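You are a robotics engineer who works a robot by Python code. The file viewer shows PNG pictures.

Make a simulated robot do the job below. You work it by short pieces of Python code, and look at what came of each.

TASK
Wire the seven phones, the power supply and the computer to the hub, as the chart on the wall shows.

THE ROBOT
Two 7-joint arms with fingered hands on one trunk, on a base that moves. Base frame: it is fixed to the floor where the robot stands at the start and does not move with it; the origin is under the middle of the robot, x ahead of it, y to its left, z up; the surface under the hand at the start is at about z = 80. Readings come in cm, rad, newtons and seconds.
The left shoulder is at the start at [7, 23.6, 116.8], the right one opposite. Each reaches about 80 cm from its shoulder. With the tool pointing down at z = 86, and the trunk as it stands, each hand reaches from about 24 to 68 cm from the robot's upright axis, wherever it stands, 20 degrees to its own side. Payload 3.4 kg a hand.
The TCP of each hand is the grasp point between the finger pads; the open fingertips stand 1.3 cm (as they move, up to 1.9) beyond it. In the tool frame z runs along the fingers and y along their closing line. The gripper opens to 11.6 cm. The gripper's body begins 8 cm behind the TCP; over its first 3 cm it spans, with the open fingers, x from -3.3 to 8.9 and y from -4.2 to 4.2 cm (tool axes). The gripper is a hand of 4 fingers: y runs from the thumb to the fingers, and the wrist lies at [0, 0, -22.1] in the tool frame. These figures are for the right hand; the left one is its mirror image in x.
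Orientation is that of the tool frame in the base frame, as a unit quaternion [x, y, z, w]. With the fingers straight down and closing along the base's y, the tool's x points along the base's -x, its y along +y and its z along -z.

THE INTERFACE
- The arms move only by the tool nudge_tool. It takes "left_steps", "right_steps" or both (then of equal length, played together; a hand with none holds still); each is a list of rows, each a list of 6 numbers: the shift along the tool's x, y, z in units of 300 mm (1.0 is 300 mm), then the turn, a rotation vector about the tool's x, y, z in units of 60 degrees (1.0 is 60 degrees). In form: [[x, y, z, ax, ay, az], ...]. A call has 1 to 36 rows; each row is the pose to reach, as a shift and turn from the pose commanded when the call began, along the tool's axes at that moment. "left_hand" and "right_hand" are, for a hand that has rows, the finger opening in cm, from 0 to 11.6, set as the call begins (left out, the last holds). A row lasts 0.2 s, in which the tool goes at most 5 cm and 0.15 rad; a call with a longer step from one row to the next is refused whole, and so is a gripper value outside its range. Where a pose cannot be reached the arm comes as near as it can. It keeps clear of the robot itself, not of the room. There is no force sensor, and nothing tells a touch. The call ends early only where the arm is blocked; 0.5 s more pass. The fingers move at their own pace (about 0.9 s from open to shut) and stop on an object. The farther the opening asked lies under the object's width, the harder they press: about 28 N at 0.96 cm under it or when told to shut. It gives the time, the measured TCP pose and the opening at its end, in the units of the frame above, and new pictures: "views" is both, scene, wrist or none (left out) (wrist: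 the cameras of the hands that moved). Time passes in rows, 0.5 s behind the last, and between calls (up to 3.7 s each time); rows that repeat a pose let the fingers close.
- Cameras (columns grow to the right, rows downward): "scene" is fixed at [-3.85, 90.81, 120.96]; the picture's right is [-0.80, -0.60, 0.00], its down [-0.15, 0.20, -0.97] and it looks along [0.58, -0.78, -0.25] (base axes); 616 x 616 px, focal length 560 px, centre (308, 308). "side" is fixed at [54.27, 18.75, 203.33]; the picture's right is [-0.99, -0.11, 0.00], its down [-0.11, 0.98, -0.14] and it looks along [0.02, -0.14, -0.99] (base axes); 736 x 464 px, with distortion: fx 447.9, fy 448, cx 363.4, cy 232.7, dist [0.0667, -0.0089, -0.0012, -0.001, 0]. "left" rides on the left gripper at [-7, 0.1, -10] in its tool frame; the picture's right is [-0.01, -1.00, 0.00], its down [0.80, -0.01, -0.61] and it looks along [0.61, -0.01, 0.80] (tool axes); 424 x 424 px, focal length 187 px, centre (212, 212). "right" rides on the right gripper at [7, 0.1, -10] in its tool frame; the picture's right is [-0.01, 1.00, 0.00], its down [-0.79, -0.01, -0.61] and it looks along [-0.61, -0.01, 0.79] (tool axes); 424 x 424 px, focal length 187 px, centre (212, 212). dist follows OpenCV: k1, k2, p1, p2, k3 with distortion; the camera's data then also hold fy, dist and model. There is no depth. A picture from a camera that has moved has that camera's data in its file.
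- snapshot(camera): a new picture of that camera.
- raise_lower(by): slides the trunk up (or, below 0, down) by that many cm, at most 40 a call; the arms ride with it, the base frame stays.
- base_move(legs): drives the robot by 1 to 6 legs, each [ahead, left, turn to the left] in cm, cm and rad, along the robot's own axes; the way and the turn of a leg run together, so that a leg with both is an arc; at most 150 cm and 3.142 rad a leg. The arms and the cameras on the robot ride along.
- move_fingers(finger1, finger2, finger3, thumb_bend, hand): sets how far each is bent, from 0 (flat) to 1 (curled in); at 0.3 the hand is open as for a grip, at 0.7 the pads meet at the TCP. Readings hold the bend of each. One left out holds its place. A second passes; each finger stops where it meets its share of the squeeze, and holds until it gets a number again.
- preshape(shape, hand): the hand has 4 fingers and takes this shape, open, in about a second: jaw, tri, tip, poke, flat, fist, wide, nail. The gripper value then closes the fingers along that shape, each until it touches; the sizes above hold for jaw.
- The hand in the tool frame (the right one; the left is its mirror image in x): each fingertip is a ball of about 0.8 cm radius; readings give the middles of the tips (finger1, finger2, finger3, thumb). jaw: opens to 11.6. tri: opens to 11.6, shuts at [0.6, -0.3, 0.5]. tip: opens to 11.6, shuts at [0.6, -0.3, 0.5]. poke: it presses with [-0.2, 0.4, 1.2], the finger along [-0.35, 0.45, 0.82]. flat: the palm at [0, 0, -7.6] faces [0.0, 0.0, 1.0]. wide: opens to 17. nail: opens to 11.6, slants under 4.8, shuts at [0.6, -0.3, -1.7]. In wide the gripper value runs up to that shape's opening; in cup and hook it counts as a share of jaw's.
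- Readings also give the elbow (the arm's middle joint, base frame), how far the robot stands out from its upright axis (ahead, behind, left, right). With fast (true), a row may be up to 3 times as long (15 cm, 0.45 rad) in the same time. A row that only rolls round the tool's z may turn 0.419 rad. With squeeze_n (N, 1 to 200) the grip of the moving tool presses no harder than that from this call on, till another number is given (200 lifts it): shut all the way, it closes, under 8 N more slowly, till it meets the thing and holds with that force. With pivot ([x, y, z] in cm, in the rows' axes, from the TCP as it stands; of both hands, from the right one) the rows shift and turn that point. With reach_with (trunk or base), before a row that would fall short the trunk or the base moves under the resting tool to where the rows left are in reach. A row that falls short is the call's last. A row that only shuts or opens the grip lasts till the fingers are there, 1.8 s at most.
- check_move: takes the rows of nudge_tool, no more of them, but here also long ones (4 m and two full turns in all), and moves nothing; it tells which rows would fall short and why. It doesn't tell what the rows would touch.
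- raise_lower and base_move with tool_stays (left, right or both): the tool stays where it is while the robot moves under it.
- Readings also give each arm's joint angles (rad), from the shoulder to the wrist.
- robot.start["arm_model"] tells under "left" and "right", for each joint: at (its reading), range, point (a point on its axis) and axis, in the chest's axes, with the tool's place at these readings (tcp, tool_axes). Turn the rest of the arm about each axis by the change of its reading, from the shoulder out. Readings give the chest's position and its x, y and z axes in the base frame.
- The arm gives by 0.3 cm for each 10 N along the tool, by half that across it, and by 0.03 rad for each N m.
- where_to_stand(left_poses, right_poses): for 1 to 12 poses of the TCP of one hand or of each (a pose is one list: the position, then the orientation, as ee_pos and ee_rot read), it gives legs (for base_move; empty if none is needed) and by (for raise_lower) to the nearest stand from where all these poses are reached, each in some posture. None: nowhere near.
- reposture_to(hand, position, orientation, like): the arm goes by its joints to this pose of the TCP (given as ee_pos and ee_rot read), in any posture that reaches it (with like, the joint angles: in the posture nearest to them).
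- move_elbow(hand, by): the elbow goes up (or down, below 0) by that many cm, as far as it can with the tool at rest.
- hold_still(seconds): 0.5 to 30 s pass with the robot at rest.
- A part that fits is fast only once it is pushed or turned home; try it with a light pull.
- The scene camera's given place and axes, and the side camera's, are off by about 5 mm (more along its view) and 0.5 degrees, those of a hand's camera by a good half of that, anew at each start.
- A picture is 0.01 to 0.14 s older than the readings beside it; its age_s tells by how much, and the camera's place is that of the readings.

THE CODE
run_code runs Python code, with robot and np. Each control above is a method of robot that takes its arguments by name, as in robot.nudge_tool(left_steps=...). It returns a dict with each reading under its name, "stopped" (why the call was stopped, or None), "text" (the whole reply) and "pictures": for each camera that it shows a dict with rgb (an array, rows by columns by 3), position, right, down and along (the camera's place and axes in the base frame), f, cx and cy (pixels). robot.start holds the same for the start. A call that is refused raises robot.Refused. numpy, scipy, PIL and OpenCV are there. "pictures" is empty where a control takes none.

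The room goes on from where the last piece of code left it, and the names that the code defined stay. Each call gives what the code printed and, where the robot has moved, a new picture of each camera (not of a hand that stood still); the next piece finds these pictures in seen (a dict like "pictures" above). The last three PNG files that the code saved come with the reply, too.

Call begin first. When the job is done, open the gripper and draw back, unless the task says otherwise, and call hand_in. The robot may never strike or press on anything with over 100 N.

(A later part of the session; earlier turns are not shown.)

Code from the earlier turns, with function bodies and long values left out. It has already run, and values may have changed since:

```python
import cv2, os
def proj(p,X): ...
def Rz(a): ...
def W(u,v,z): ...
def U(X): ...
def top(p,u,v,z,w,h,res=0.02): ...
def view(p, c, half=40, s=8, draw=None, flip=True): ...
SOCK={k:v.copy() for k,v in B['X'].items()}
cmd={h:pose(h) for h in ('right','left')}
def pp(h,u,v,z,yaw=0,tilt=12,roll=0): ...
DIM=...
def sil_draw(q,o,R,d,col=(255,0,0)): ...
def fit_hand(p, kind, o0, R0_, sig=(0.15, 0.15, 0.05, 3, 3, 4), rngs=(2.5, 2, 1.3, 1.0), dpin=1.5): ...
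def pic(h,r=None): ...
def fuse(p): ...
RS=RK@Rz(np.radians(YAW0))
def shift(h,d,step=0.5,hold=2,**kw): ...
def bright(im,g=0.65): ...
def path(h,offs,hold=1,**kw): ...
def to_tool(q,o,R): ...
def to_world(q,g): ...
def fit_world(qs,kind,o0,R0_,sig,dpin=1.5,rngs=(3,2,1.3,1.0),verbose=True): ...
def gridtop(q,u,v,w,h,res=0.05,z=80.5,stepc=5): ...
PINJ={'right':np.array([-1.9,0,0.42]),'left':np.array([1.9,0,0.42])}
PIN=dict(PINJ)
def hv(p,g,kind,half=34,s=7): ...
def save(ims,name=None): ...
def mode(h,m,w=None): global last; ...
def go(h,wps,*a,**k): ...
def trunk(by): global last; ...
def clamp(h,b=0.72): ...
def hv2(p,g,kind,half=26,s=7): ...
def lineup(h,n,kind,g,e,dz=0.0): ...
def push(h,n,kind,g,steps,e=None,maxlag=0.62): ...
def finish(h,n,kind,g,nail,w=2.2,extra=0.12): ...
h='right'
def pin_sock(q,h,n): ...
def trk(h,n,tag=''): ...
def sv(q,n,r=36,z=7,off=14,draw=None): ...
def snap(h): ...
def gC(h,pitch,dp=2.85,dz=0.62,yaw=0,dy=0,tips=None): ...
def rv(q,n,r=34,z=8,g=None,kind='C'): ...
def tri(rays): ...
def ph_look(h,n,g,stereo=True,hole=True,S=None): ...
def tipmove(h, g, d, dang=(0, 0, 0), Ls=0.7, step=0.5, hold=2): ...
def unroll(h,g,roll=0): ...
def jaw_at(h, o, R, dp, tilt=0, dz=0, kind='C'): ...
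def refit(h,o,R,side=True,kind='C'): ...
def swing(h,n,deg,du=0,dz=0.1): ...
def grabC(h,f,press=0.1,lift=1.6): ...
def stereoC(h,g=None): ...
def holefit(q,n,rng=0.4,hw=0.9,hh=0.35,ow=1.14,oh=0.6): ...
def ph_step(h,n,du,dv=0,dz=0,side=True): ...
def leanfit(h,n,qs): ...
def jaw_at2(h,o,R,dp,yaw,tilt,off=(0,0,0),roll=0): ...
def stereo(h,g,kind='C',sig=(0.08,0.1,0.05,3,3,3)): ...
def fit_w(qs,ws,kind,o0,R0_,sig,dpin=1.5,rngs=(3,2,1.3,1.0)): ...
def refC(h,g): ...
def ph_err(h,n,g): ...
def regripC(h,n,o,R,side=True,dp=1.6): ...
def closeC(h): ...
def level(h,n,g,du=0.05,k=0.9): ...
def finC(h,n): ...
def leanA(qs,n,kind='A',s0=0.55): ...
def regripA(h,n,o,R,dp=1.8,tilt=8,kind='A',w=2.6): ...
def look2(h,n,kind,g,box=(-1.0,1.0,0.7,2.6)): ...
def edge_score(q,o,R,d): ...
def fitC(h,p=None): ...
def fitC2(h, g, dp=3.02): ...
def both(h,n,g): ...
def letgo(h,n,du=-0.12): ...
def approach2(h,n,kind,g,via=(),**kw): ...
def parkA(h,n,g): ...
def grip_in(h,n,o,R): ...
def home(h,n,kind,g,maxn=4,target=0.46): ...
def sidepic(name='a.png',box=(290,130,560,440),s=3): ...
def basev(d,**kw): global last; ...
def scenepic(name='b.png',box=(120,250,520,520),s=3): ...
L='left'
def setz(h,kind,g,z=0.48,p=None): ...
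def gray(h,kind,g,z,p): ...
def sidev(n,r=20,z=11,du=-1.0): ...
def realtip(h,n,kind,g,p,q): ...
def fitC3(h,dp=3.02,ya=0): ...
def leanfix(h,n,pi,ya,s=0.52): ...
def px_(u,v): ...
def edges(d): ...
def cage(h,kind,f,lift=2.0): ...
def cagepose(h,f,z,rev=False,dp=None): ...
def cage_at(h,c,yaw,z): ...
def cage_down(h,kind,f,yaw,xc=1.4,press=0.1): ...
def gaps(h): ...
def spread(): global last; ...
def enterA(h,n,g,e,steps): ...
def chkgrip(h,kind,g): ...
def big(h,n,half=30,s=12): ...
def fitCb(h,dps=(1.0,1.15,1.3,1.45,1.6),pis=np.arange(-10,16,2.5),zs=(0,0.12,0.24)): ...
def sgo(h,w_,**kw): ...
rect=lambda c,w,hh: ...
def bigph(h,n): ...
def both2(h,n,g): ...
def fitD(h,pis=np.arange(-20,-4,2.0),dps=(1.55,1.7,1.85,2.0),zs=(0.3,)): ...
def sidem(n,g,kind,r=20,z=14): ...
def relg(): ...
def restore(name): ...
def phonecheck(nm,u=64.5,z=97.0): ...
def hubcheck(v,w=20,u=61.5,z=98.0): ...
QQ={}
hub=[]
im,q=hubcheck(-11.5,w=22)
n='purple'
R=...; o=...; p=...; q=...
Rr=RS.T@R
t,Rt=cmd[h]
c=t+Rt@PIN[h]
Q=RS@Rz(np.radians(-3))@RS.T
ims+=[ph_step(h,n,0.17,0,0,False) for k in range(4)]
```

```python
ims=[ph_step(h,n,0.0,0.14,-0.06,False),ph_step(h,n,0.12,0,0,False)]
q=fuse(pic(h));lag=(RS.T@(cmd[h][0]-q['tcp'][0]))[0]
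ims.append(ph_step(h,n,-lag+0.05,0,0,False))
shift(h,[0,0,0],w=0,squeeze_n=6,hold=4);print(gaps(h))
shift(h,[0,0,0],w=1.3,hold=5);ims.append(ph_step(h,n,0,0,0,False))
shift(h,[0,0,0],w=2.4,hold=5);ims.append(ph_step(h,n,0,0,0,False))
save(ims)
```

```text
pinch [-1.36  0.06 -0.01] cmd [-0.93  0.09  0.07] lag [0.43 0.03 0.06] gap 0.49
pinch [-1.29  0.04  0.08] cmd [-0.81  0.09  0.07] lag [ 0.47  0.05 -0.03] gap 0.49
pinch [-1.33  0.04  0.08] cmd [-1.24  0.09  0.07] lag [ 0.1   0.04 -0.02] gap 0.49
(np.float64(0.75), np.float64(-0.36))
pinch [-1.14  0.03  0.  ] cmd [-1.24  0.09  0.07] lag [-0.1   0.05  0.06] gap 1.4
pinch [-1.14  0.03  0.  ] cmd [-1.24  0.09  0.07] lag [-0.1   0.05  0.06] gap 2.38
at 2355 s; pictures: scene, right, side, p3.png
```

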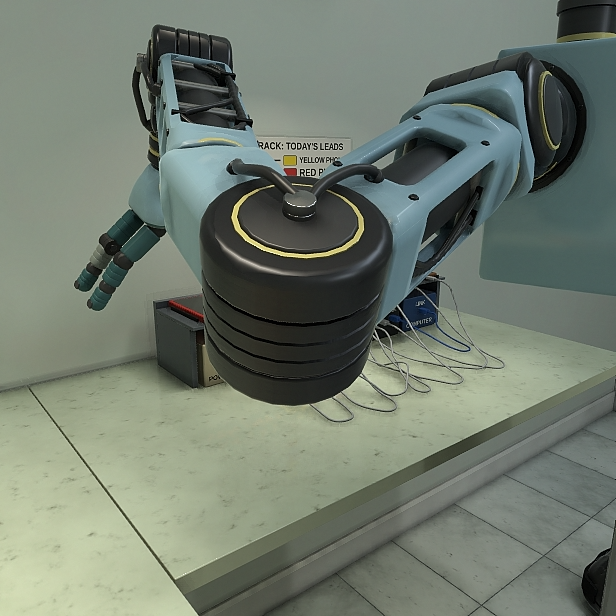

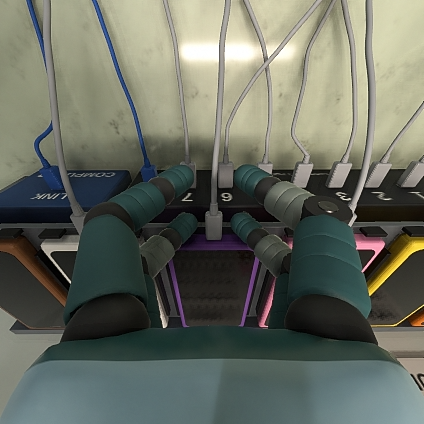

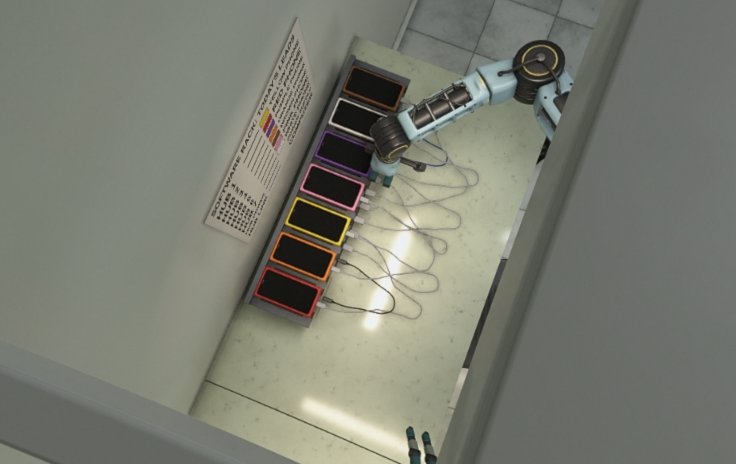

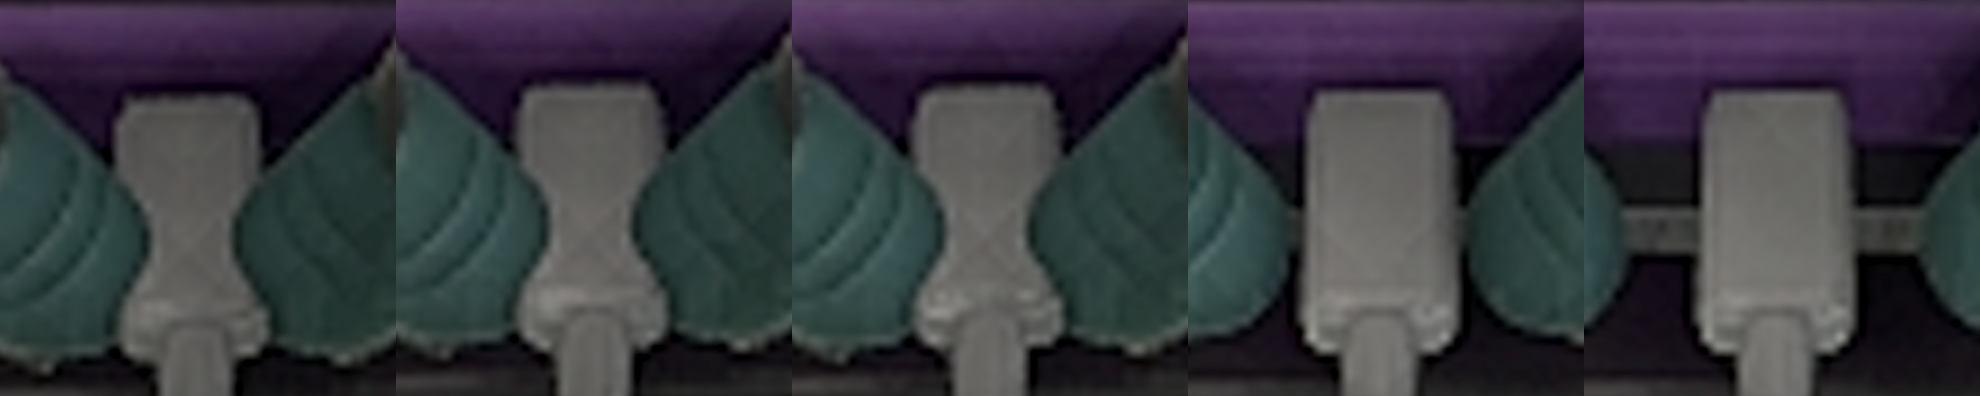

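```python
path(h,[(-0.1,0,0.8),(-0.3,0,1.7),(-0.5,0,2.8),(-0.5,0,4.5)])
shift(h,[0,0,0],w=9,hold=4)
ims=[]
for nm in ('pink','purple','white','brown'):
    im,q=phonecheck(nm,u=65.3,z=96.3);ims.append(im)
save(ims)
ims=[]
for nm,dv in (('L',1.0),('CL',1.0)):
    v=SOCK[nm][1];uf=SOCK[nm][0]
    for du in (1.5,6.0):
        sgo(h,[pp(h,uf-du+8.9,v+dv,96.3,0,0)],step=2.5,quiet=True);q=fuse(pic(h));QQ[nm,du]=q;print(nm,U(q['position']).round(2))
        ims.append(bright(top(q,56.3,v,85.4,4.0,5.5,0.009),.6))
save(ims);print(DIM['B'])
```

```text
L [ 56.01  -4.8  106.5 ]
L [ 51.57  -4.84 106.46]
CL [ 55.91 -15.15 106.62]
CL [ 51.28 -15.01 106.67]
{'L': 2.36, 'W': 1.37, 'H': 1.15, 'Ls': 1.25, 'Ws': 1.15, 'Hs': 0.8, 'r': 0.17, 'cl': 0.17, 'ch': 0.14, 'cw': 0.12}
at 2370 s; pictures: scene, right, side, p4.png, p5.png
```

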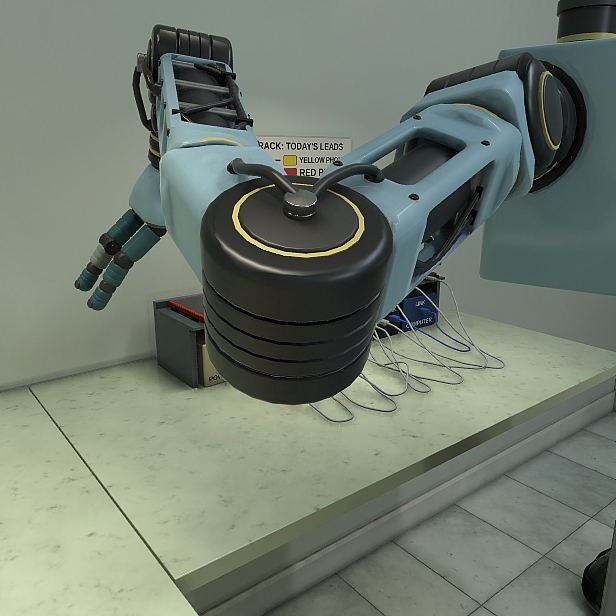

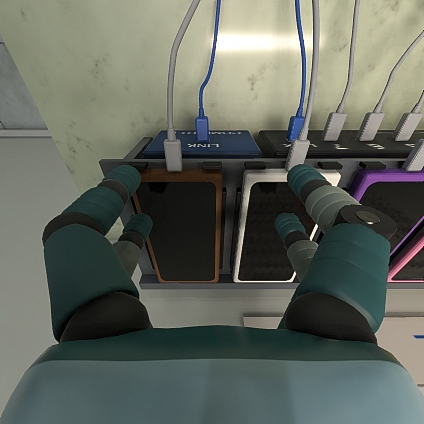

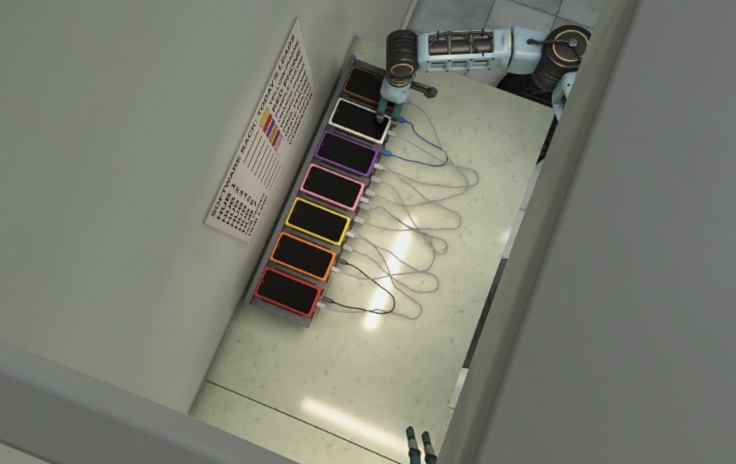

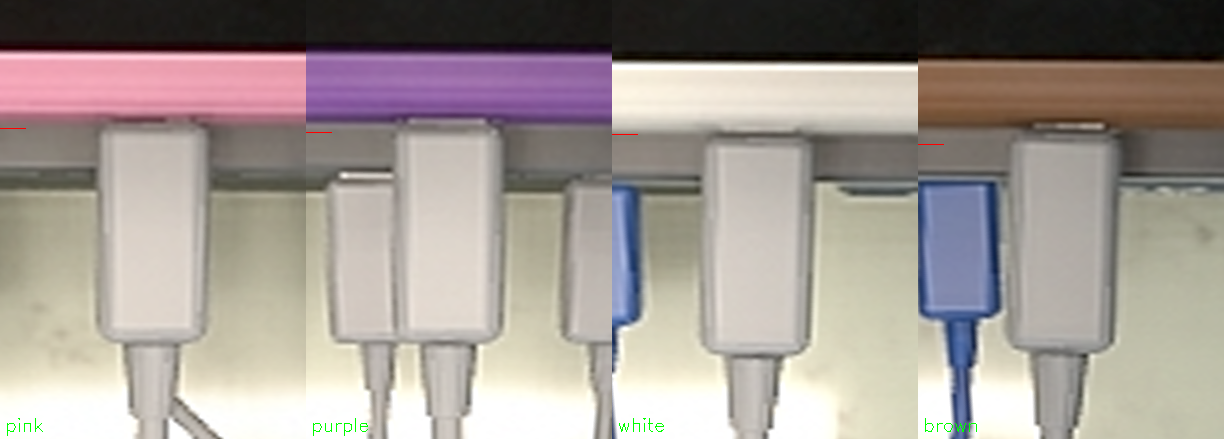

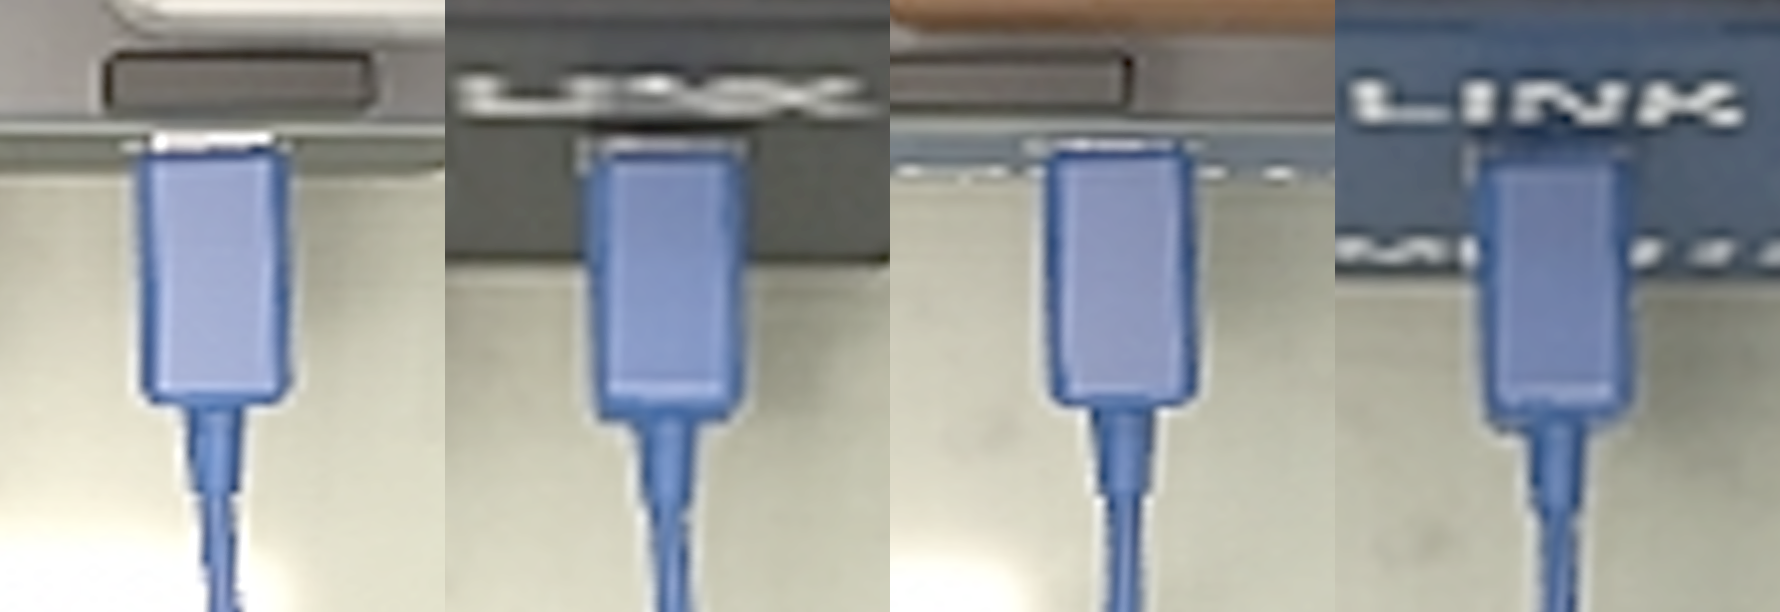

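```python
def stack(nm,dv,du=1.7,N=10,z=85.4,w=3.6,res=0.006,zh=95.8):
    v=SOCK[nm][1];uf=SOCK[nm][0];rng=np.random.default_rng(1);L_=[]
    sgo(h,[pp(h,uf-du+8.9,v+dv,zh,0,0)],step=2.5,quiet=True)
    for k in range(N):
        go(h,[pp(h,uf-du+8.9+rng.uniform(-.12,.12),v+dv+rng.uniform(-.15,.15),zh,0,0)],hold=1,quiet=True,blend=0)
        q=fuse(pic(h));L_.append(top(q,uf-1.3,v,z,w+0.6,4.6,res).astype(np.float32))
    ny,nx=L_[0].shape[:2];m=int(0.3/res)
    ref=L_[0]
    for it in range(2):
        out=[]
        T=ref[int(ny*0.12):ny-m,m+int(0.5/res):nx-m-int(0.5/res)]
        for im in L_:
            r=cv2.matchTemplate(im,T,cv2.TM_CCOEFF_NORMED);j,i=np.unravel_index(r.argmax(),r.shape)
            M=np.float32([[1,0,m+int(0.5/res)-i],[0,1,int(ny*0.12)-j]]);out.append(cv2.warpAffine(im,M,(nx,ny),borderMode=cv2.BORDER_REPLICATE))
        ref=np.mean(out,0)
    return np.clip(ref,0,255).astype(np.uint8)[m//2:-m,m:-m]
ST={}
ST['CL']=stack('CL',0.8);ST['L']=stack('L',0.8);ST['7']=stack('7',-0.5)
save([bright(ST[k],.7) for k in ('CL','L','7')])
```

```text
at 2390 s; pictures: scene, right, side, p6.png
```

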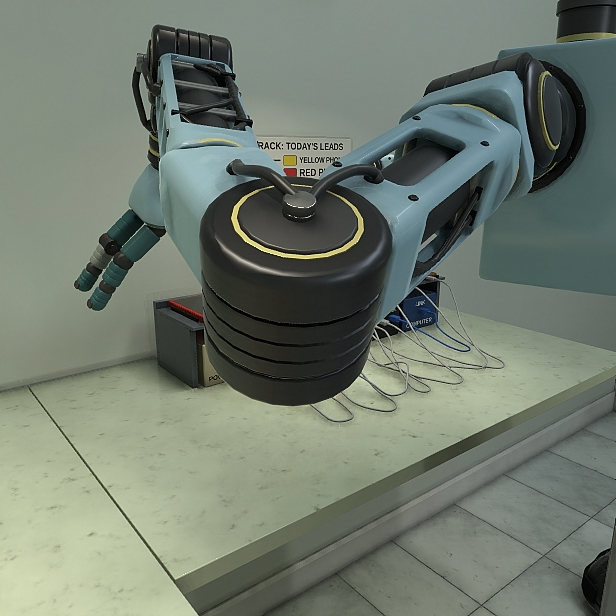

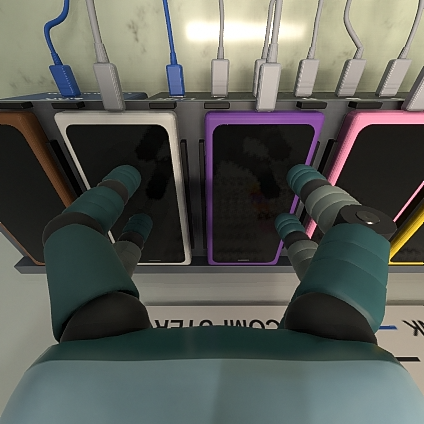

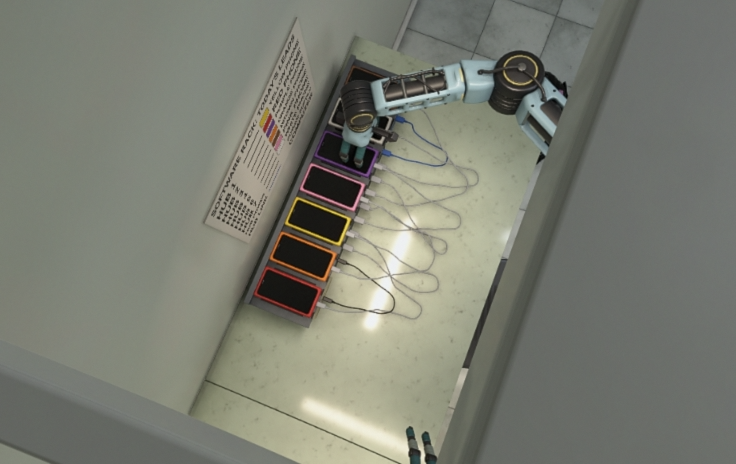

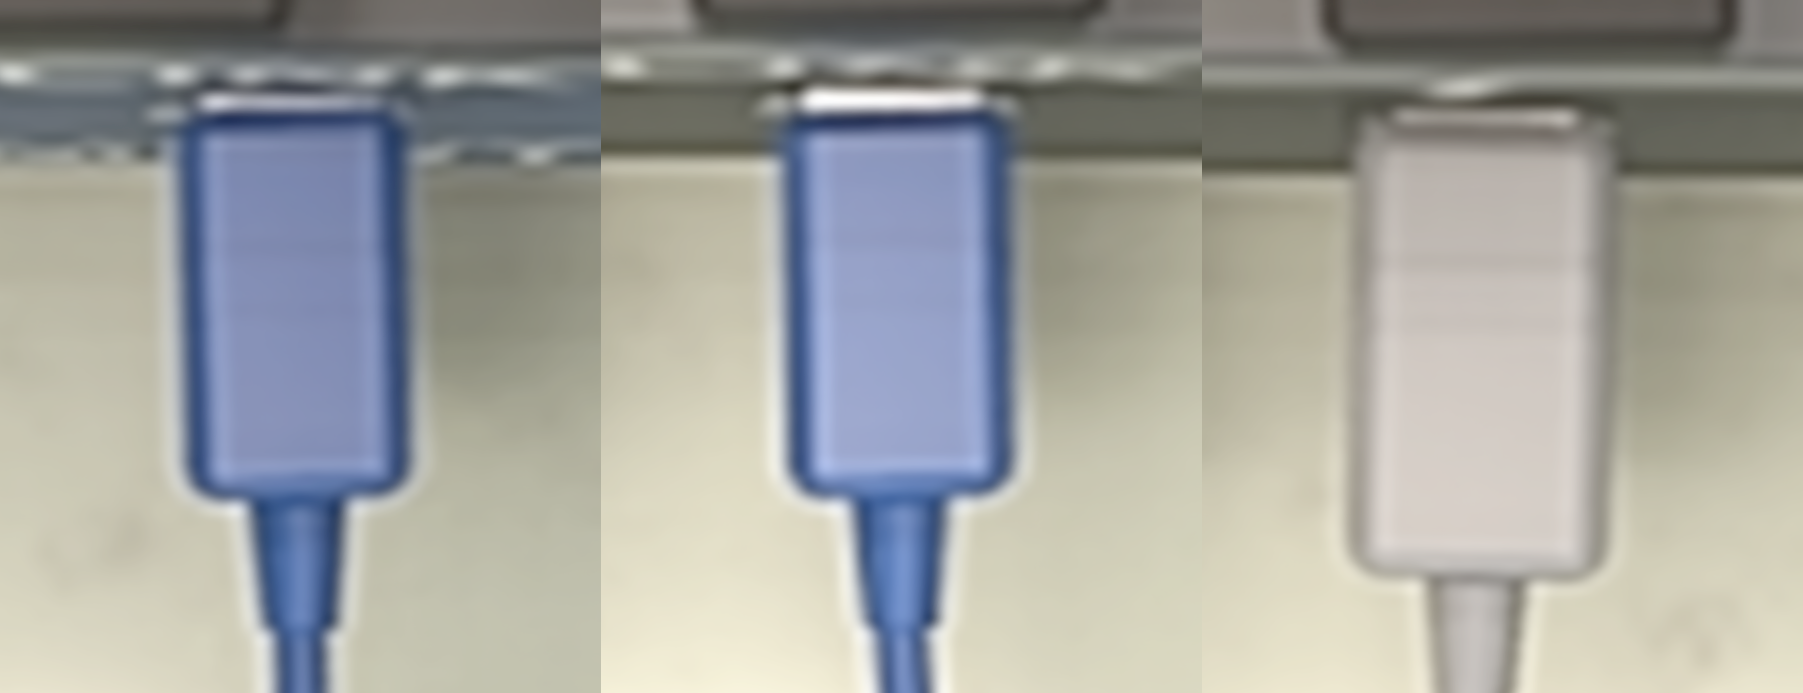

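```python
for nm,dv in (('6',1.0),('5',0),('4',1.8),('3',0),('2',-1.0),('1',0.8)):
    ST[nm]=stack(nm,dv,N=7)
def edges(im):
    gy=im.astype(float).mean(2);ny,nx=gy.shape
    side=np.r_[gy[:, :60].T,gy[:,-60:].T].mean(0);d=np.convolve(np.diff(side),np.ones(9)/9,'same');yb=100+d[100:230].argmax()
    return yb
save([bright(ST[k][:,130:-130],.7) for k in ('1','2','3','4','5')]);save([bright(ST[k][:,110:-110],.7) for k in ('6','7','L','CL')])
print({k:int(edges(v)) for k,v in ST.items()})
```

```text
{'CL': 139, 'L': 158, '7': 176, '6': 186, '5': 187, '4': 172, '3': 173, '2': 176, '1': 173}
at 2424 s; pictures: scene, right, side, p0.png, p1.png
```

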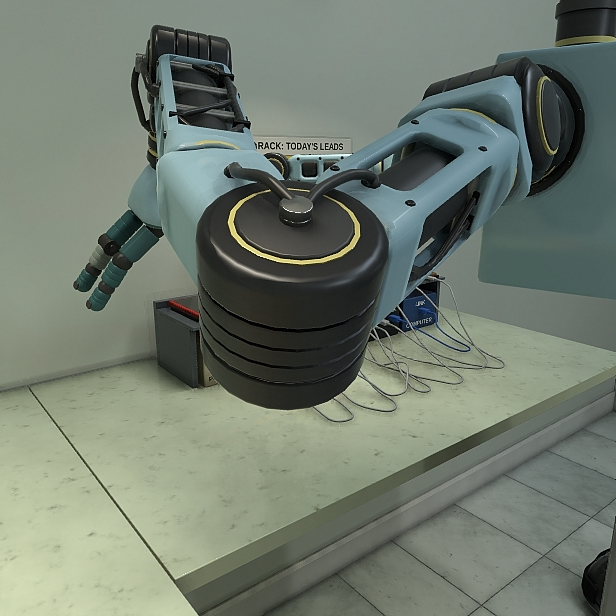

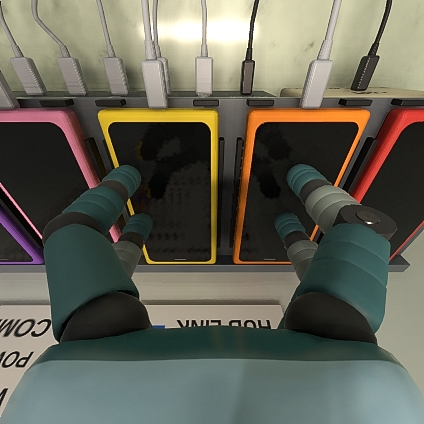

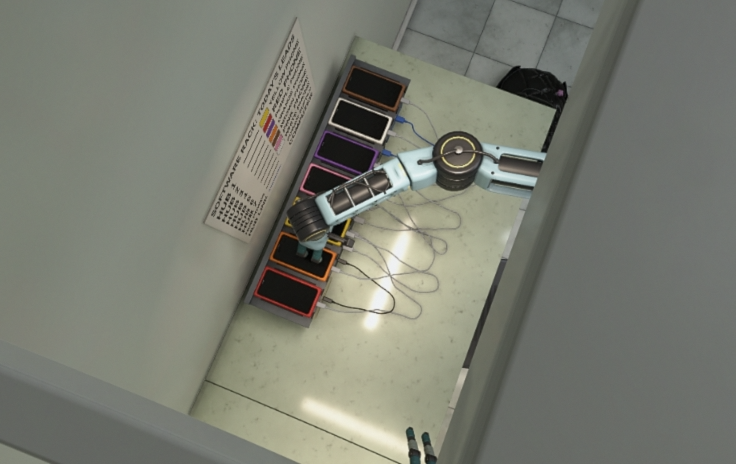

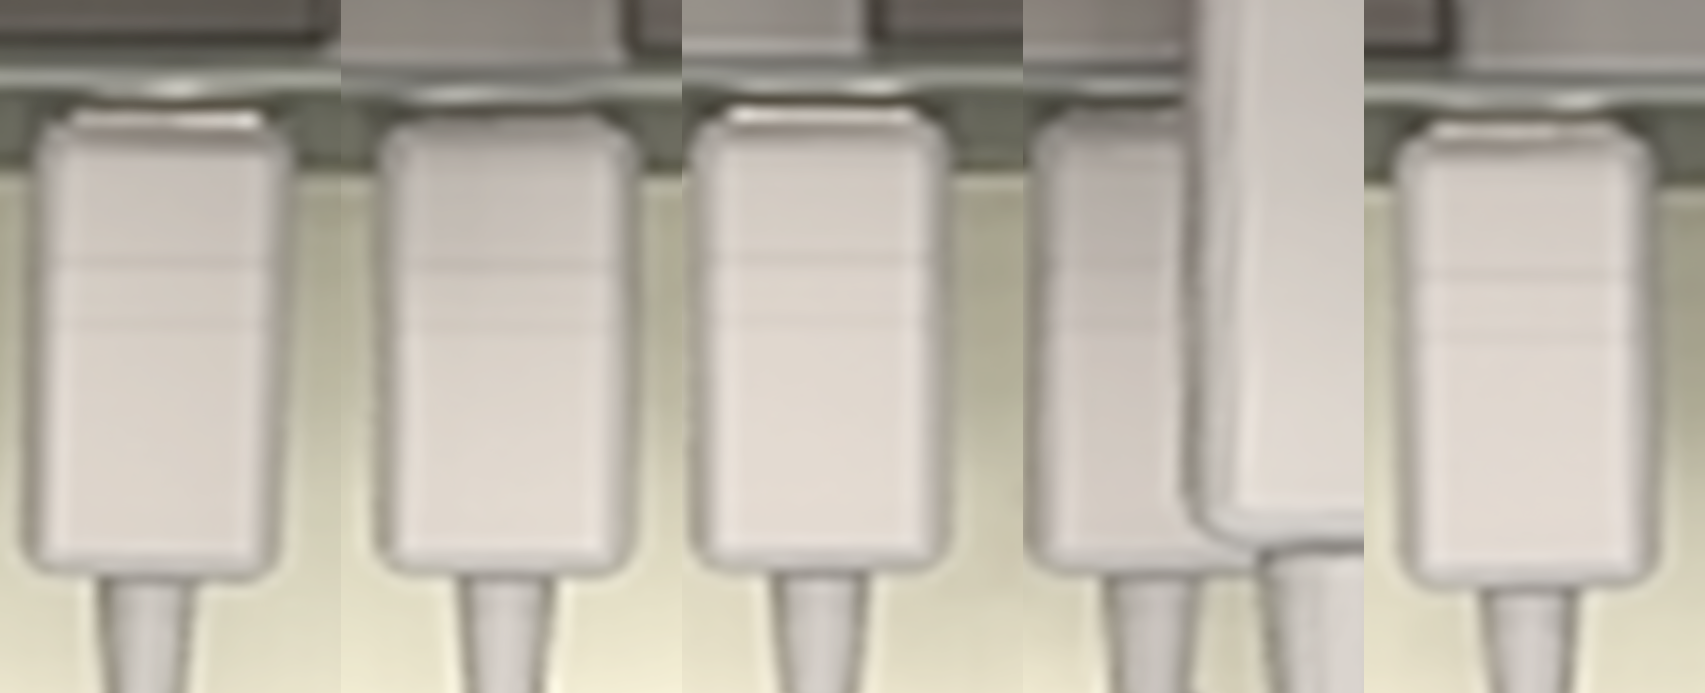

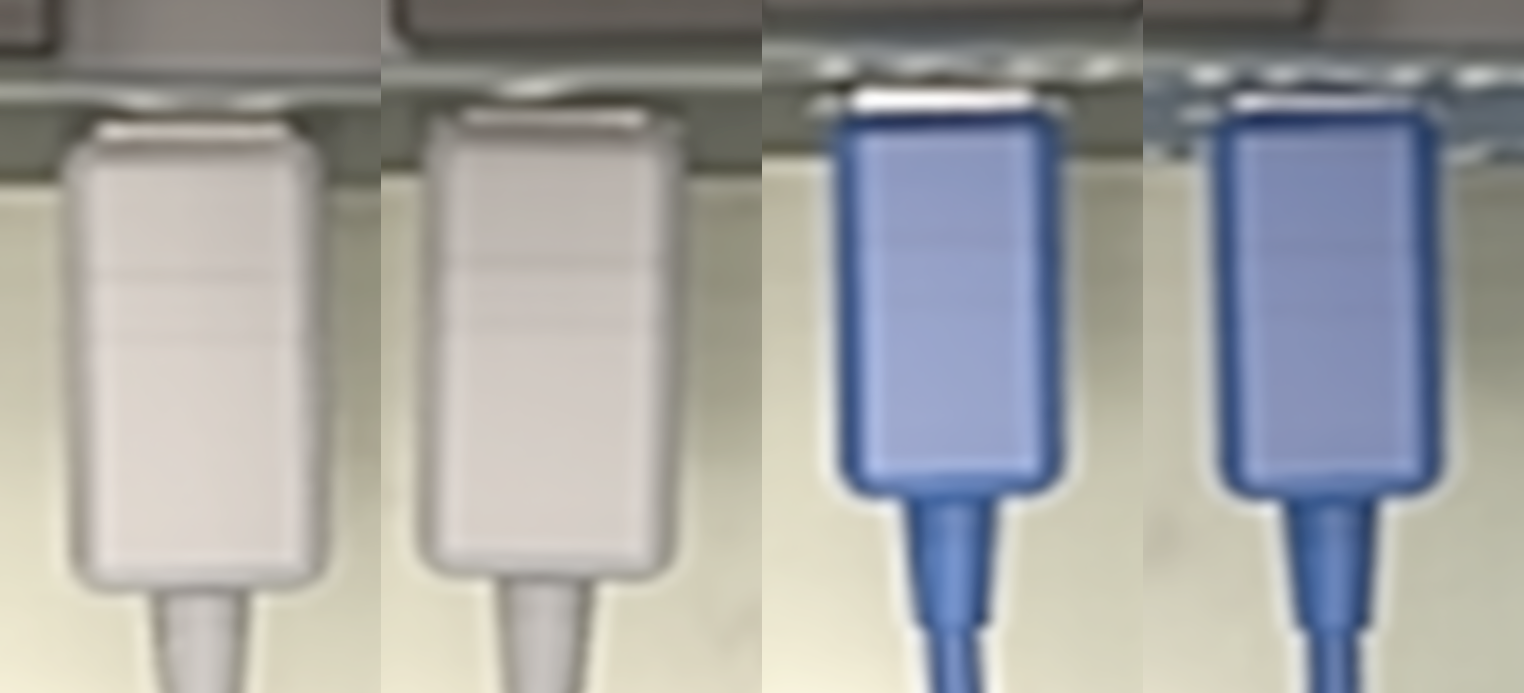

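```python
sgo(h,[pp(h,60,20,101,0,0),pp(h,48,14,106,0,0)],step=2.5,quiet=True,w=11.6)
q=fuse(pic(h));a=bright(gridtop(q,43,10,66,34,0.035,z=82),.85)
sgo(h,[pp(h,44,8,112,0,35)],step=2.5,quiet=True);p=pic(h)
chart=cv2.resize(p['rgb'][::-1,::-1][60:330,60:380],None,fx=3,fy=3,interpolation=cv2.INTER_CUBIC)
sgo(h,[pp(h,36,-8,112,0,20),pp(h,32,-24,110,0,20)],step=3,quiet=True)
save([a]);save([chart]);sidepic('a.png',(240,50,500,340),5)
```

```text
right hand would fall short: row 1 (row 1: joint 4 at its end (1 is at the shoulder); short by 2.4 cm and 0.175 rad; the last pose is in reach with the trunk moved by -10.0 cm; with reach_with the robot looks for a place from which the rows are in reach)
right fingertips at the last pose, as now bent (base frame): [[43.2, 3.2, 109.8], [46.3, 2.5, 112.0], [42.7, -10.3, 111.9], [39.8, -9.5, 109.8]]
Traceback (most recent call last):
  File "code483", line 3, in <module>
    sgo(h,[pp(h,44,8,112,0,35)],step=2.5,quiet=True);p=pic(h)
    ~~~^^^^^^^^^^^^^^^^^^^^^^^^^^^^^^^^^^^^^^^^^^^^^
  File "code351", line 4, in sgo
    if not t.startswith('every row'): print(t);raise RuntimeError('not in reach')
                                               ^^^^^^^^^^^^^^^^^^^^^^^^^^^^^^^^^^
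RuntimeError: not in reach
at 2426 s; pictures: scene, right, side
```

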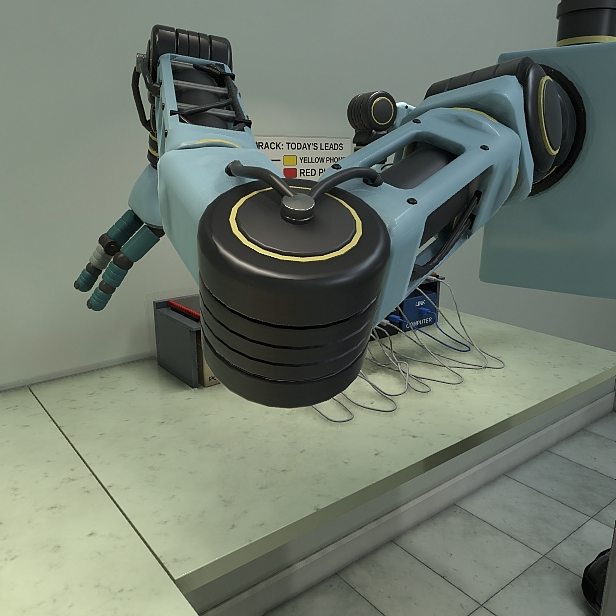

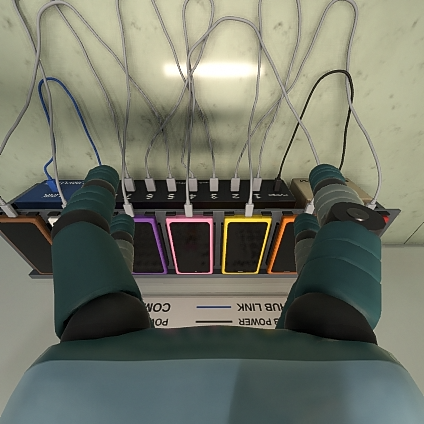

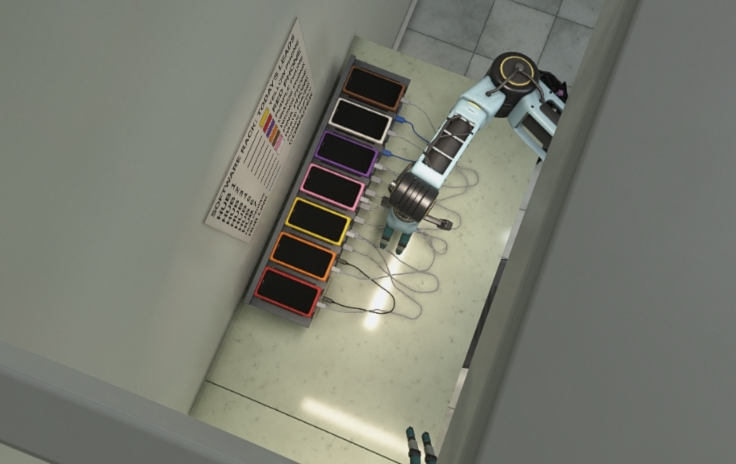

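```python
sgo(h,[pp(h,42,10,103,0,0)],step=2.5,quiet=True)
q=fuse(pic(h));a=bright(gridtop(q,43,10,66,34,0.035,z=82),.85)
sgo(h,[pp(h,42,-10,106,0,0),pp(h,40,-28,106,0,0)],step=3,quiet=True)
basev(-12)
sgo(h,[pp(h,38,-36,106,0,0)],step=3,quiet=True)
sgo(L,[pp(L,32,60,108,0,20)],step=3,quiet=True,w=11.6)
save([a]);sidepic('a.png',(190,10,500,340),4);scenepic('b.png',(140,120,520,440),4)
```

```text
base [  0.59   7.96 123.36] None
at 2436 s; pictures: scene, right, left, side, p2.png, a.png, b.png
```

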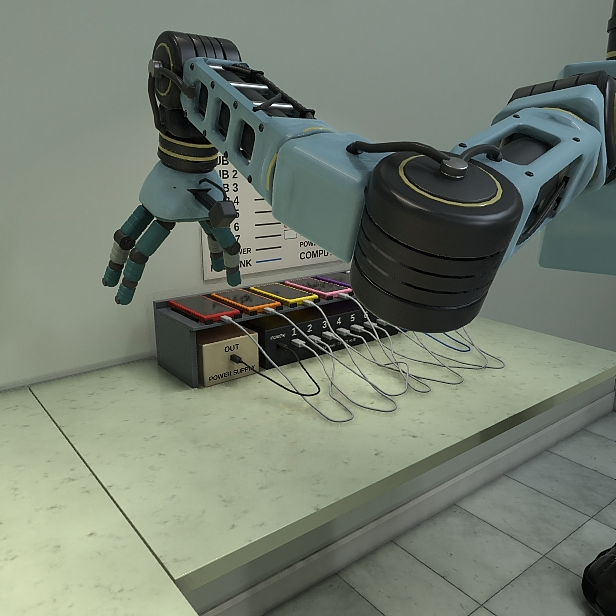

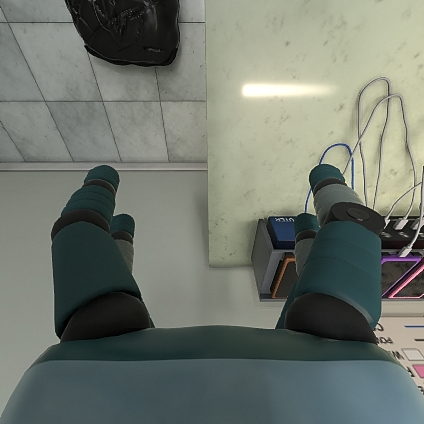

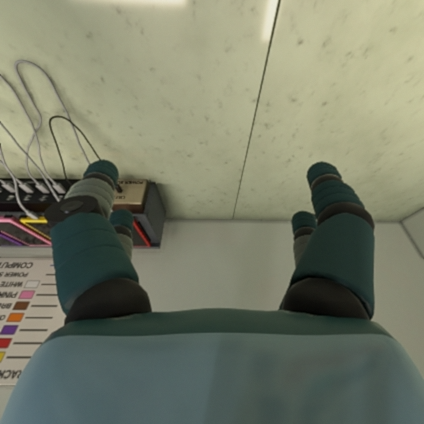

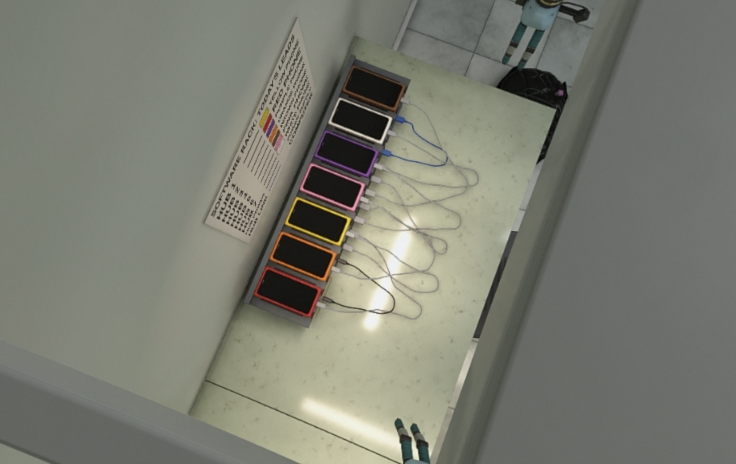

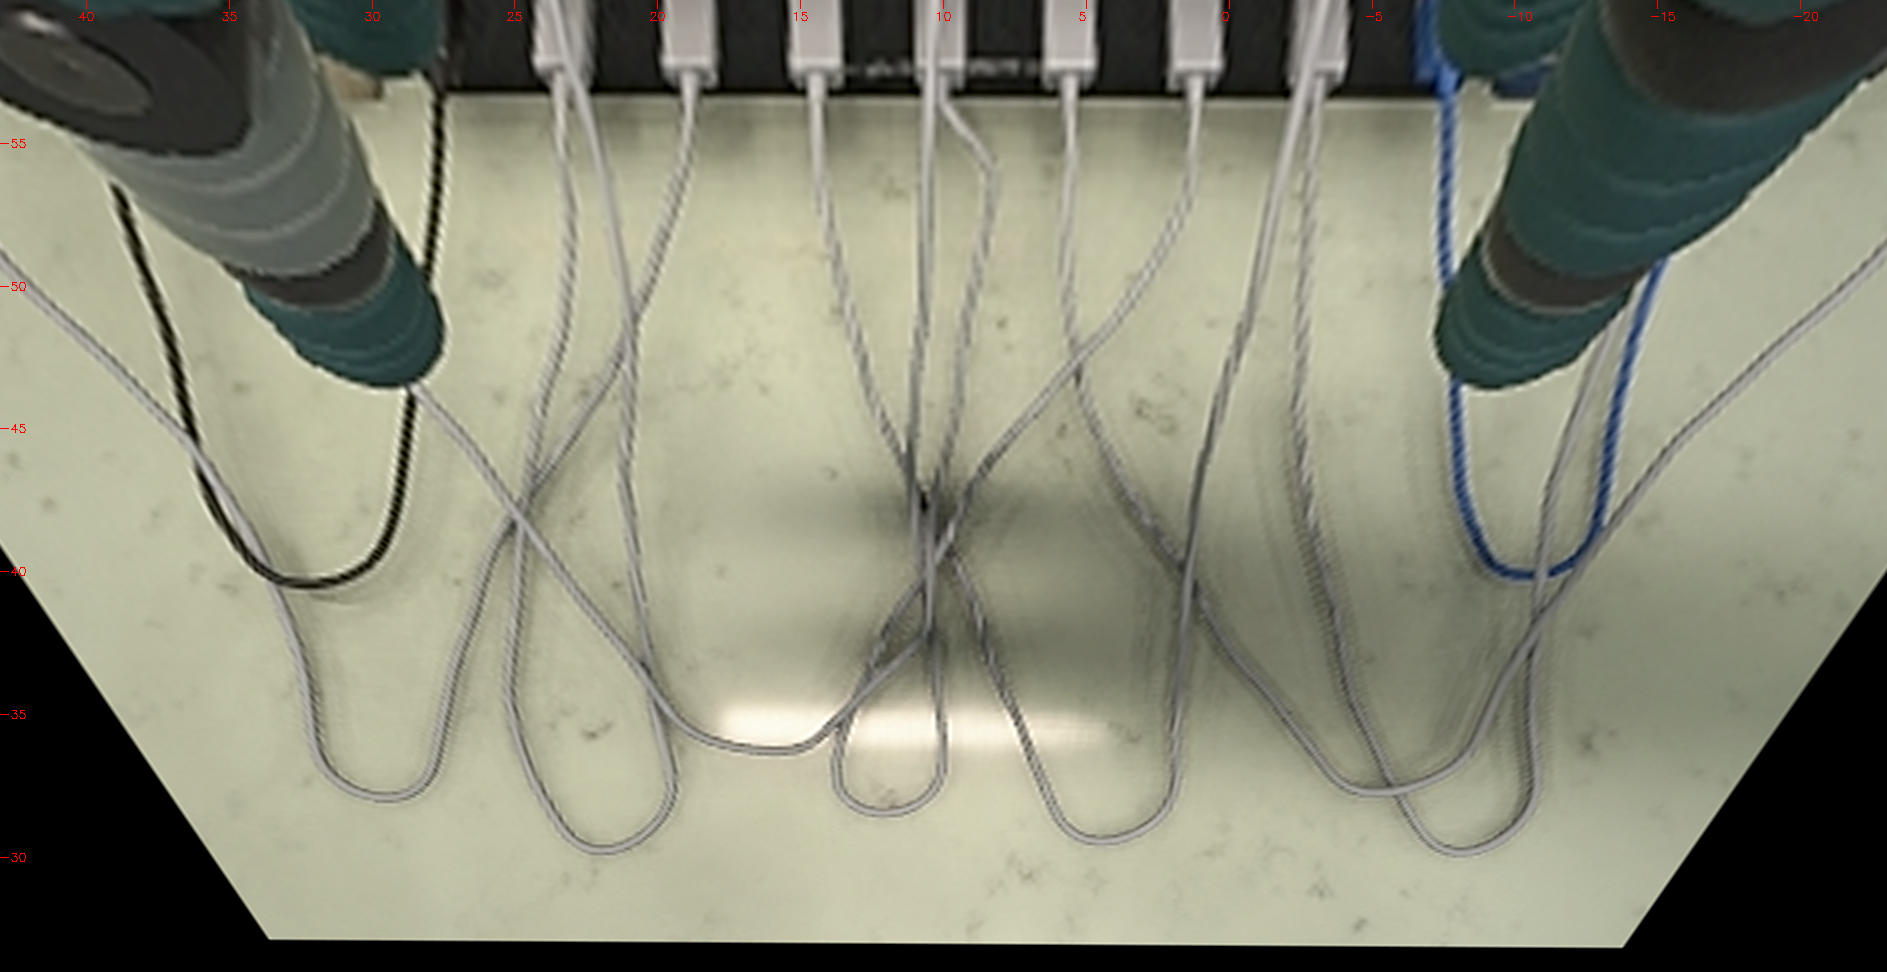

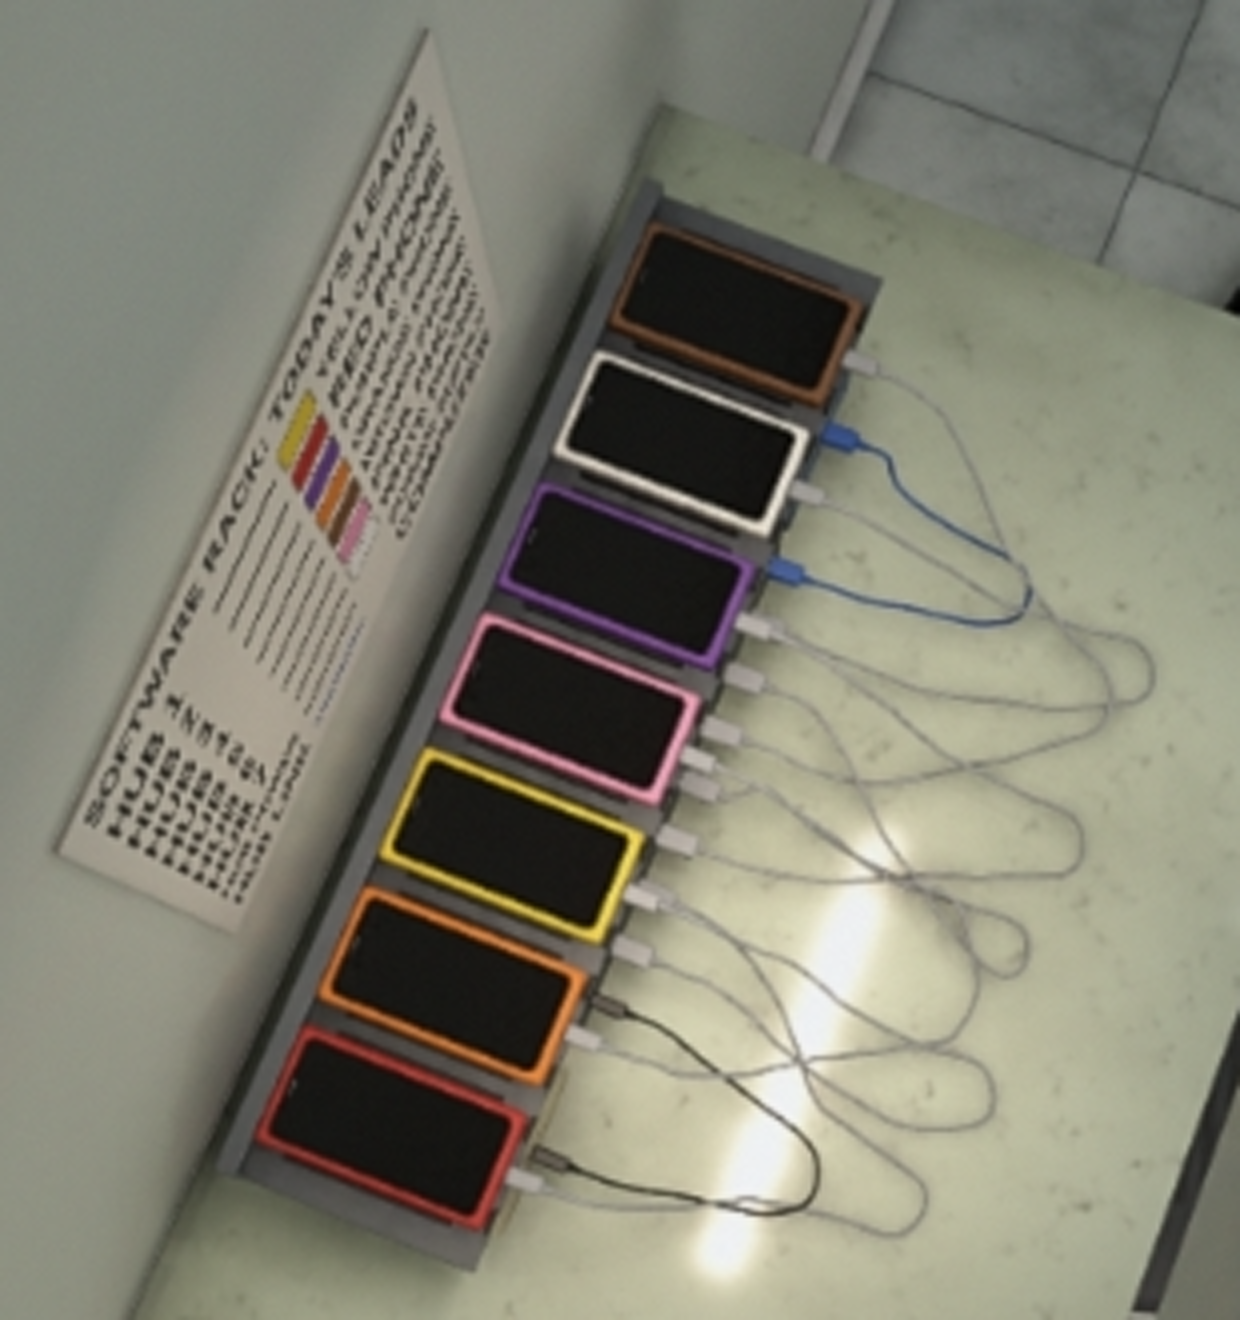

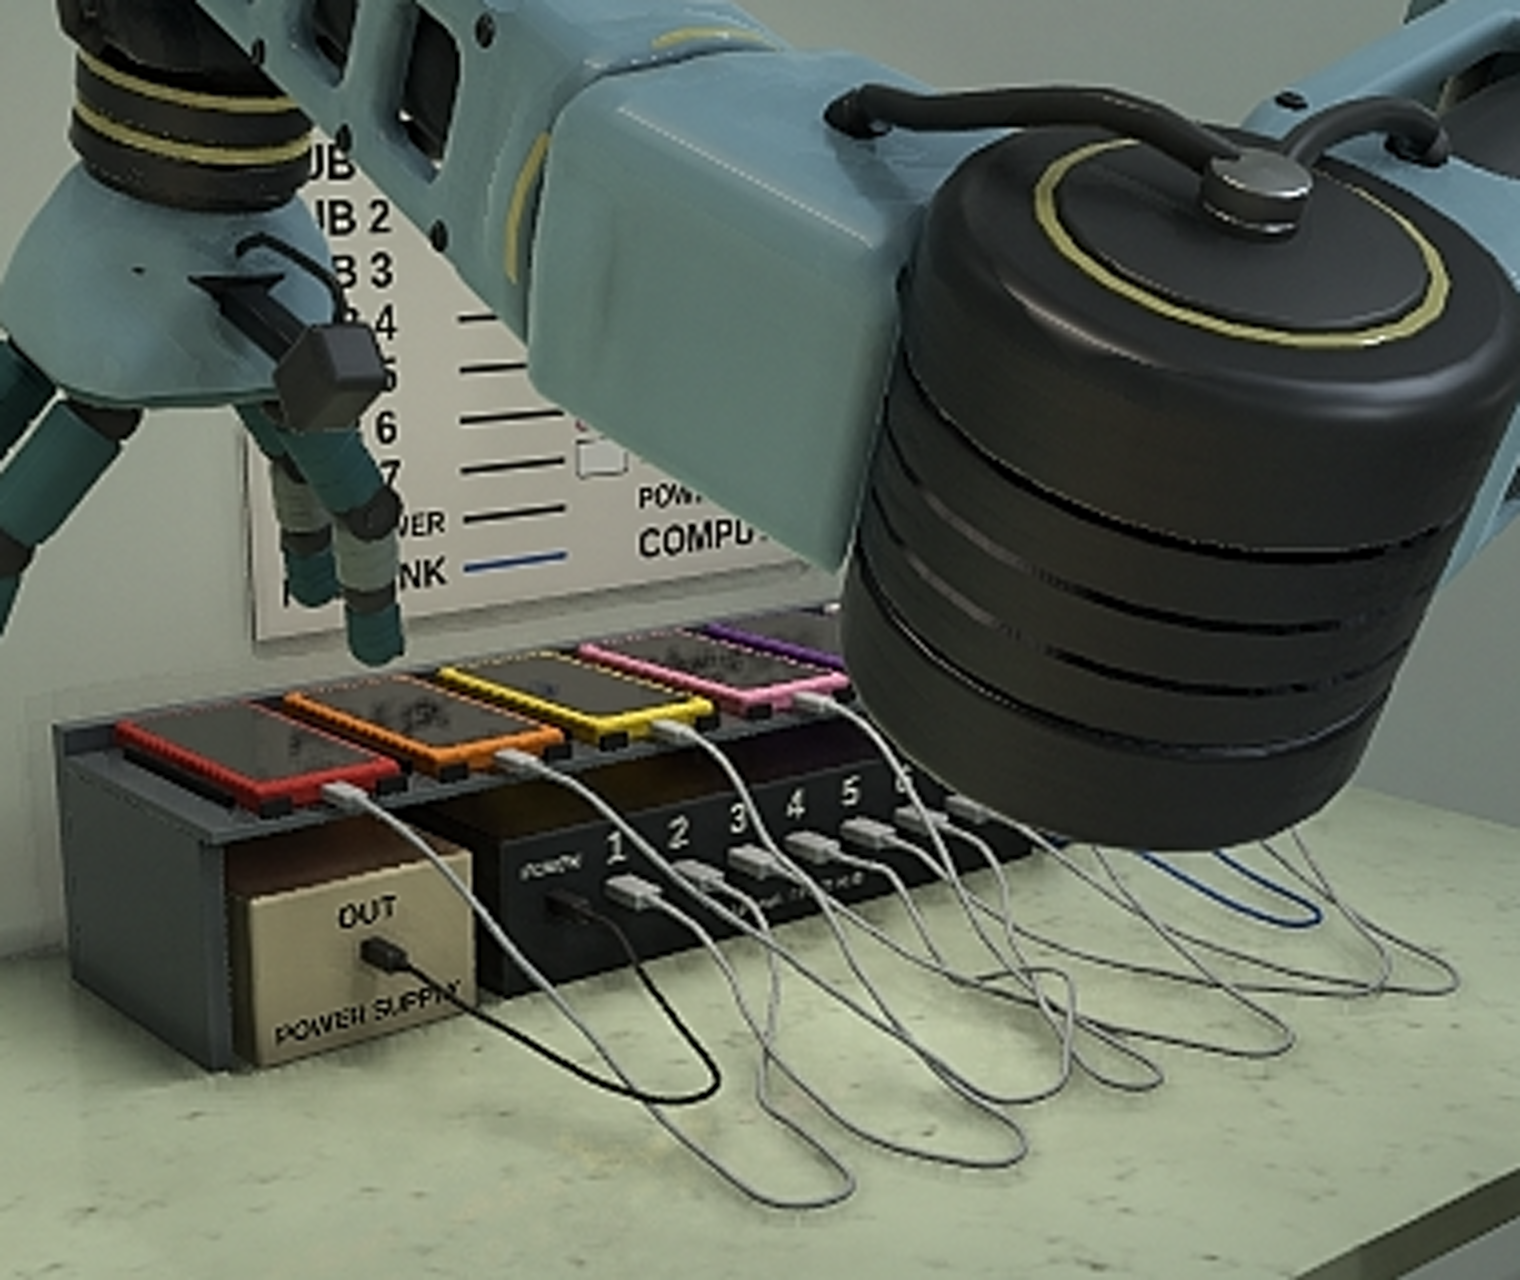

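Request:
hand_in()

```text
Handed in.
```

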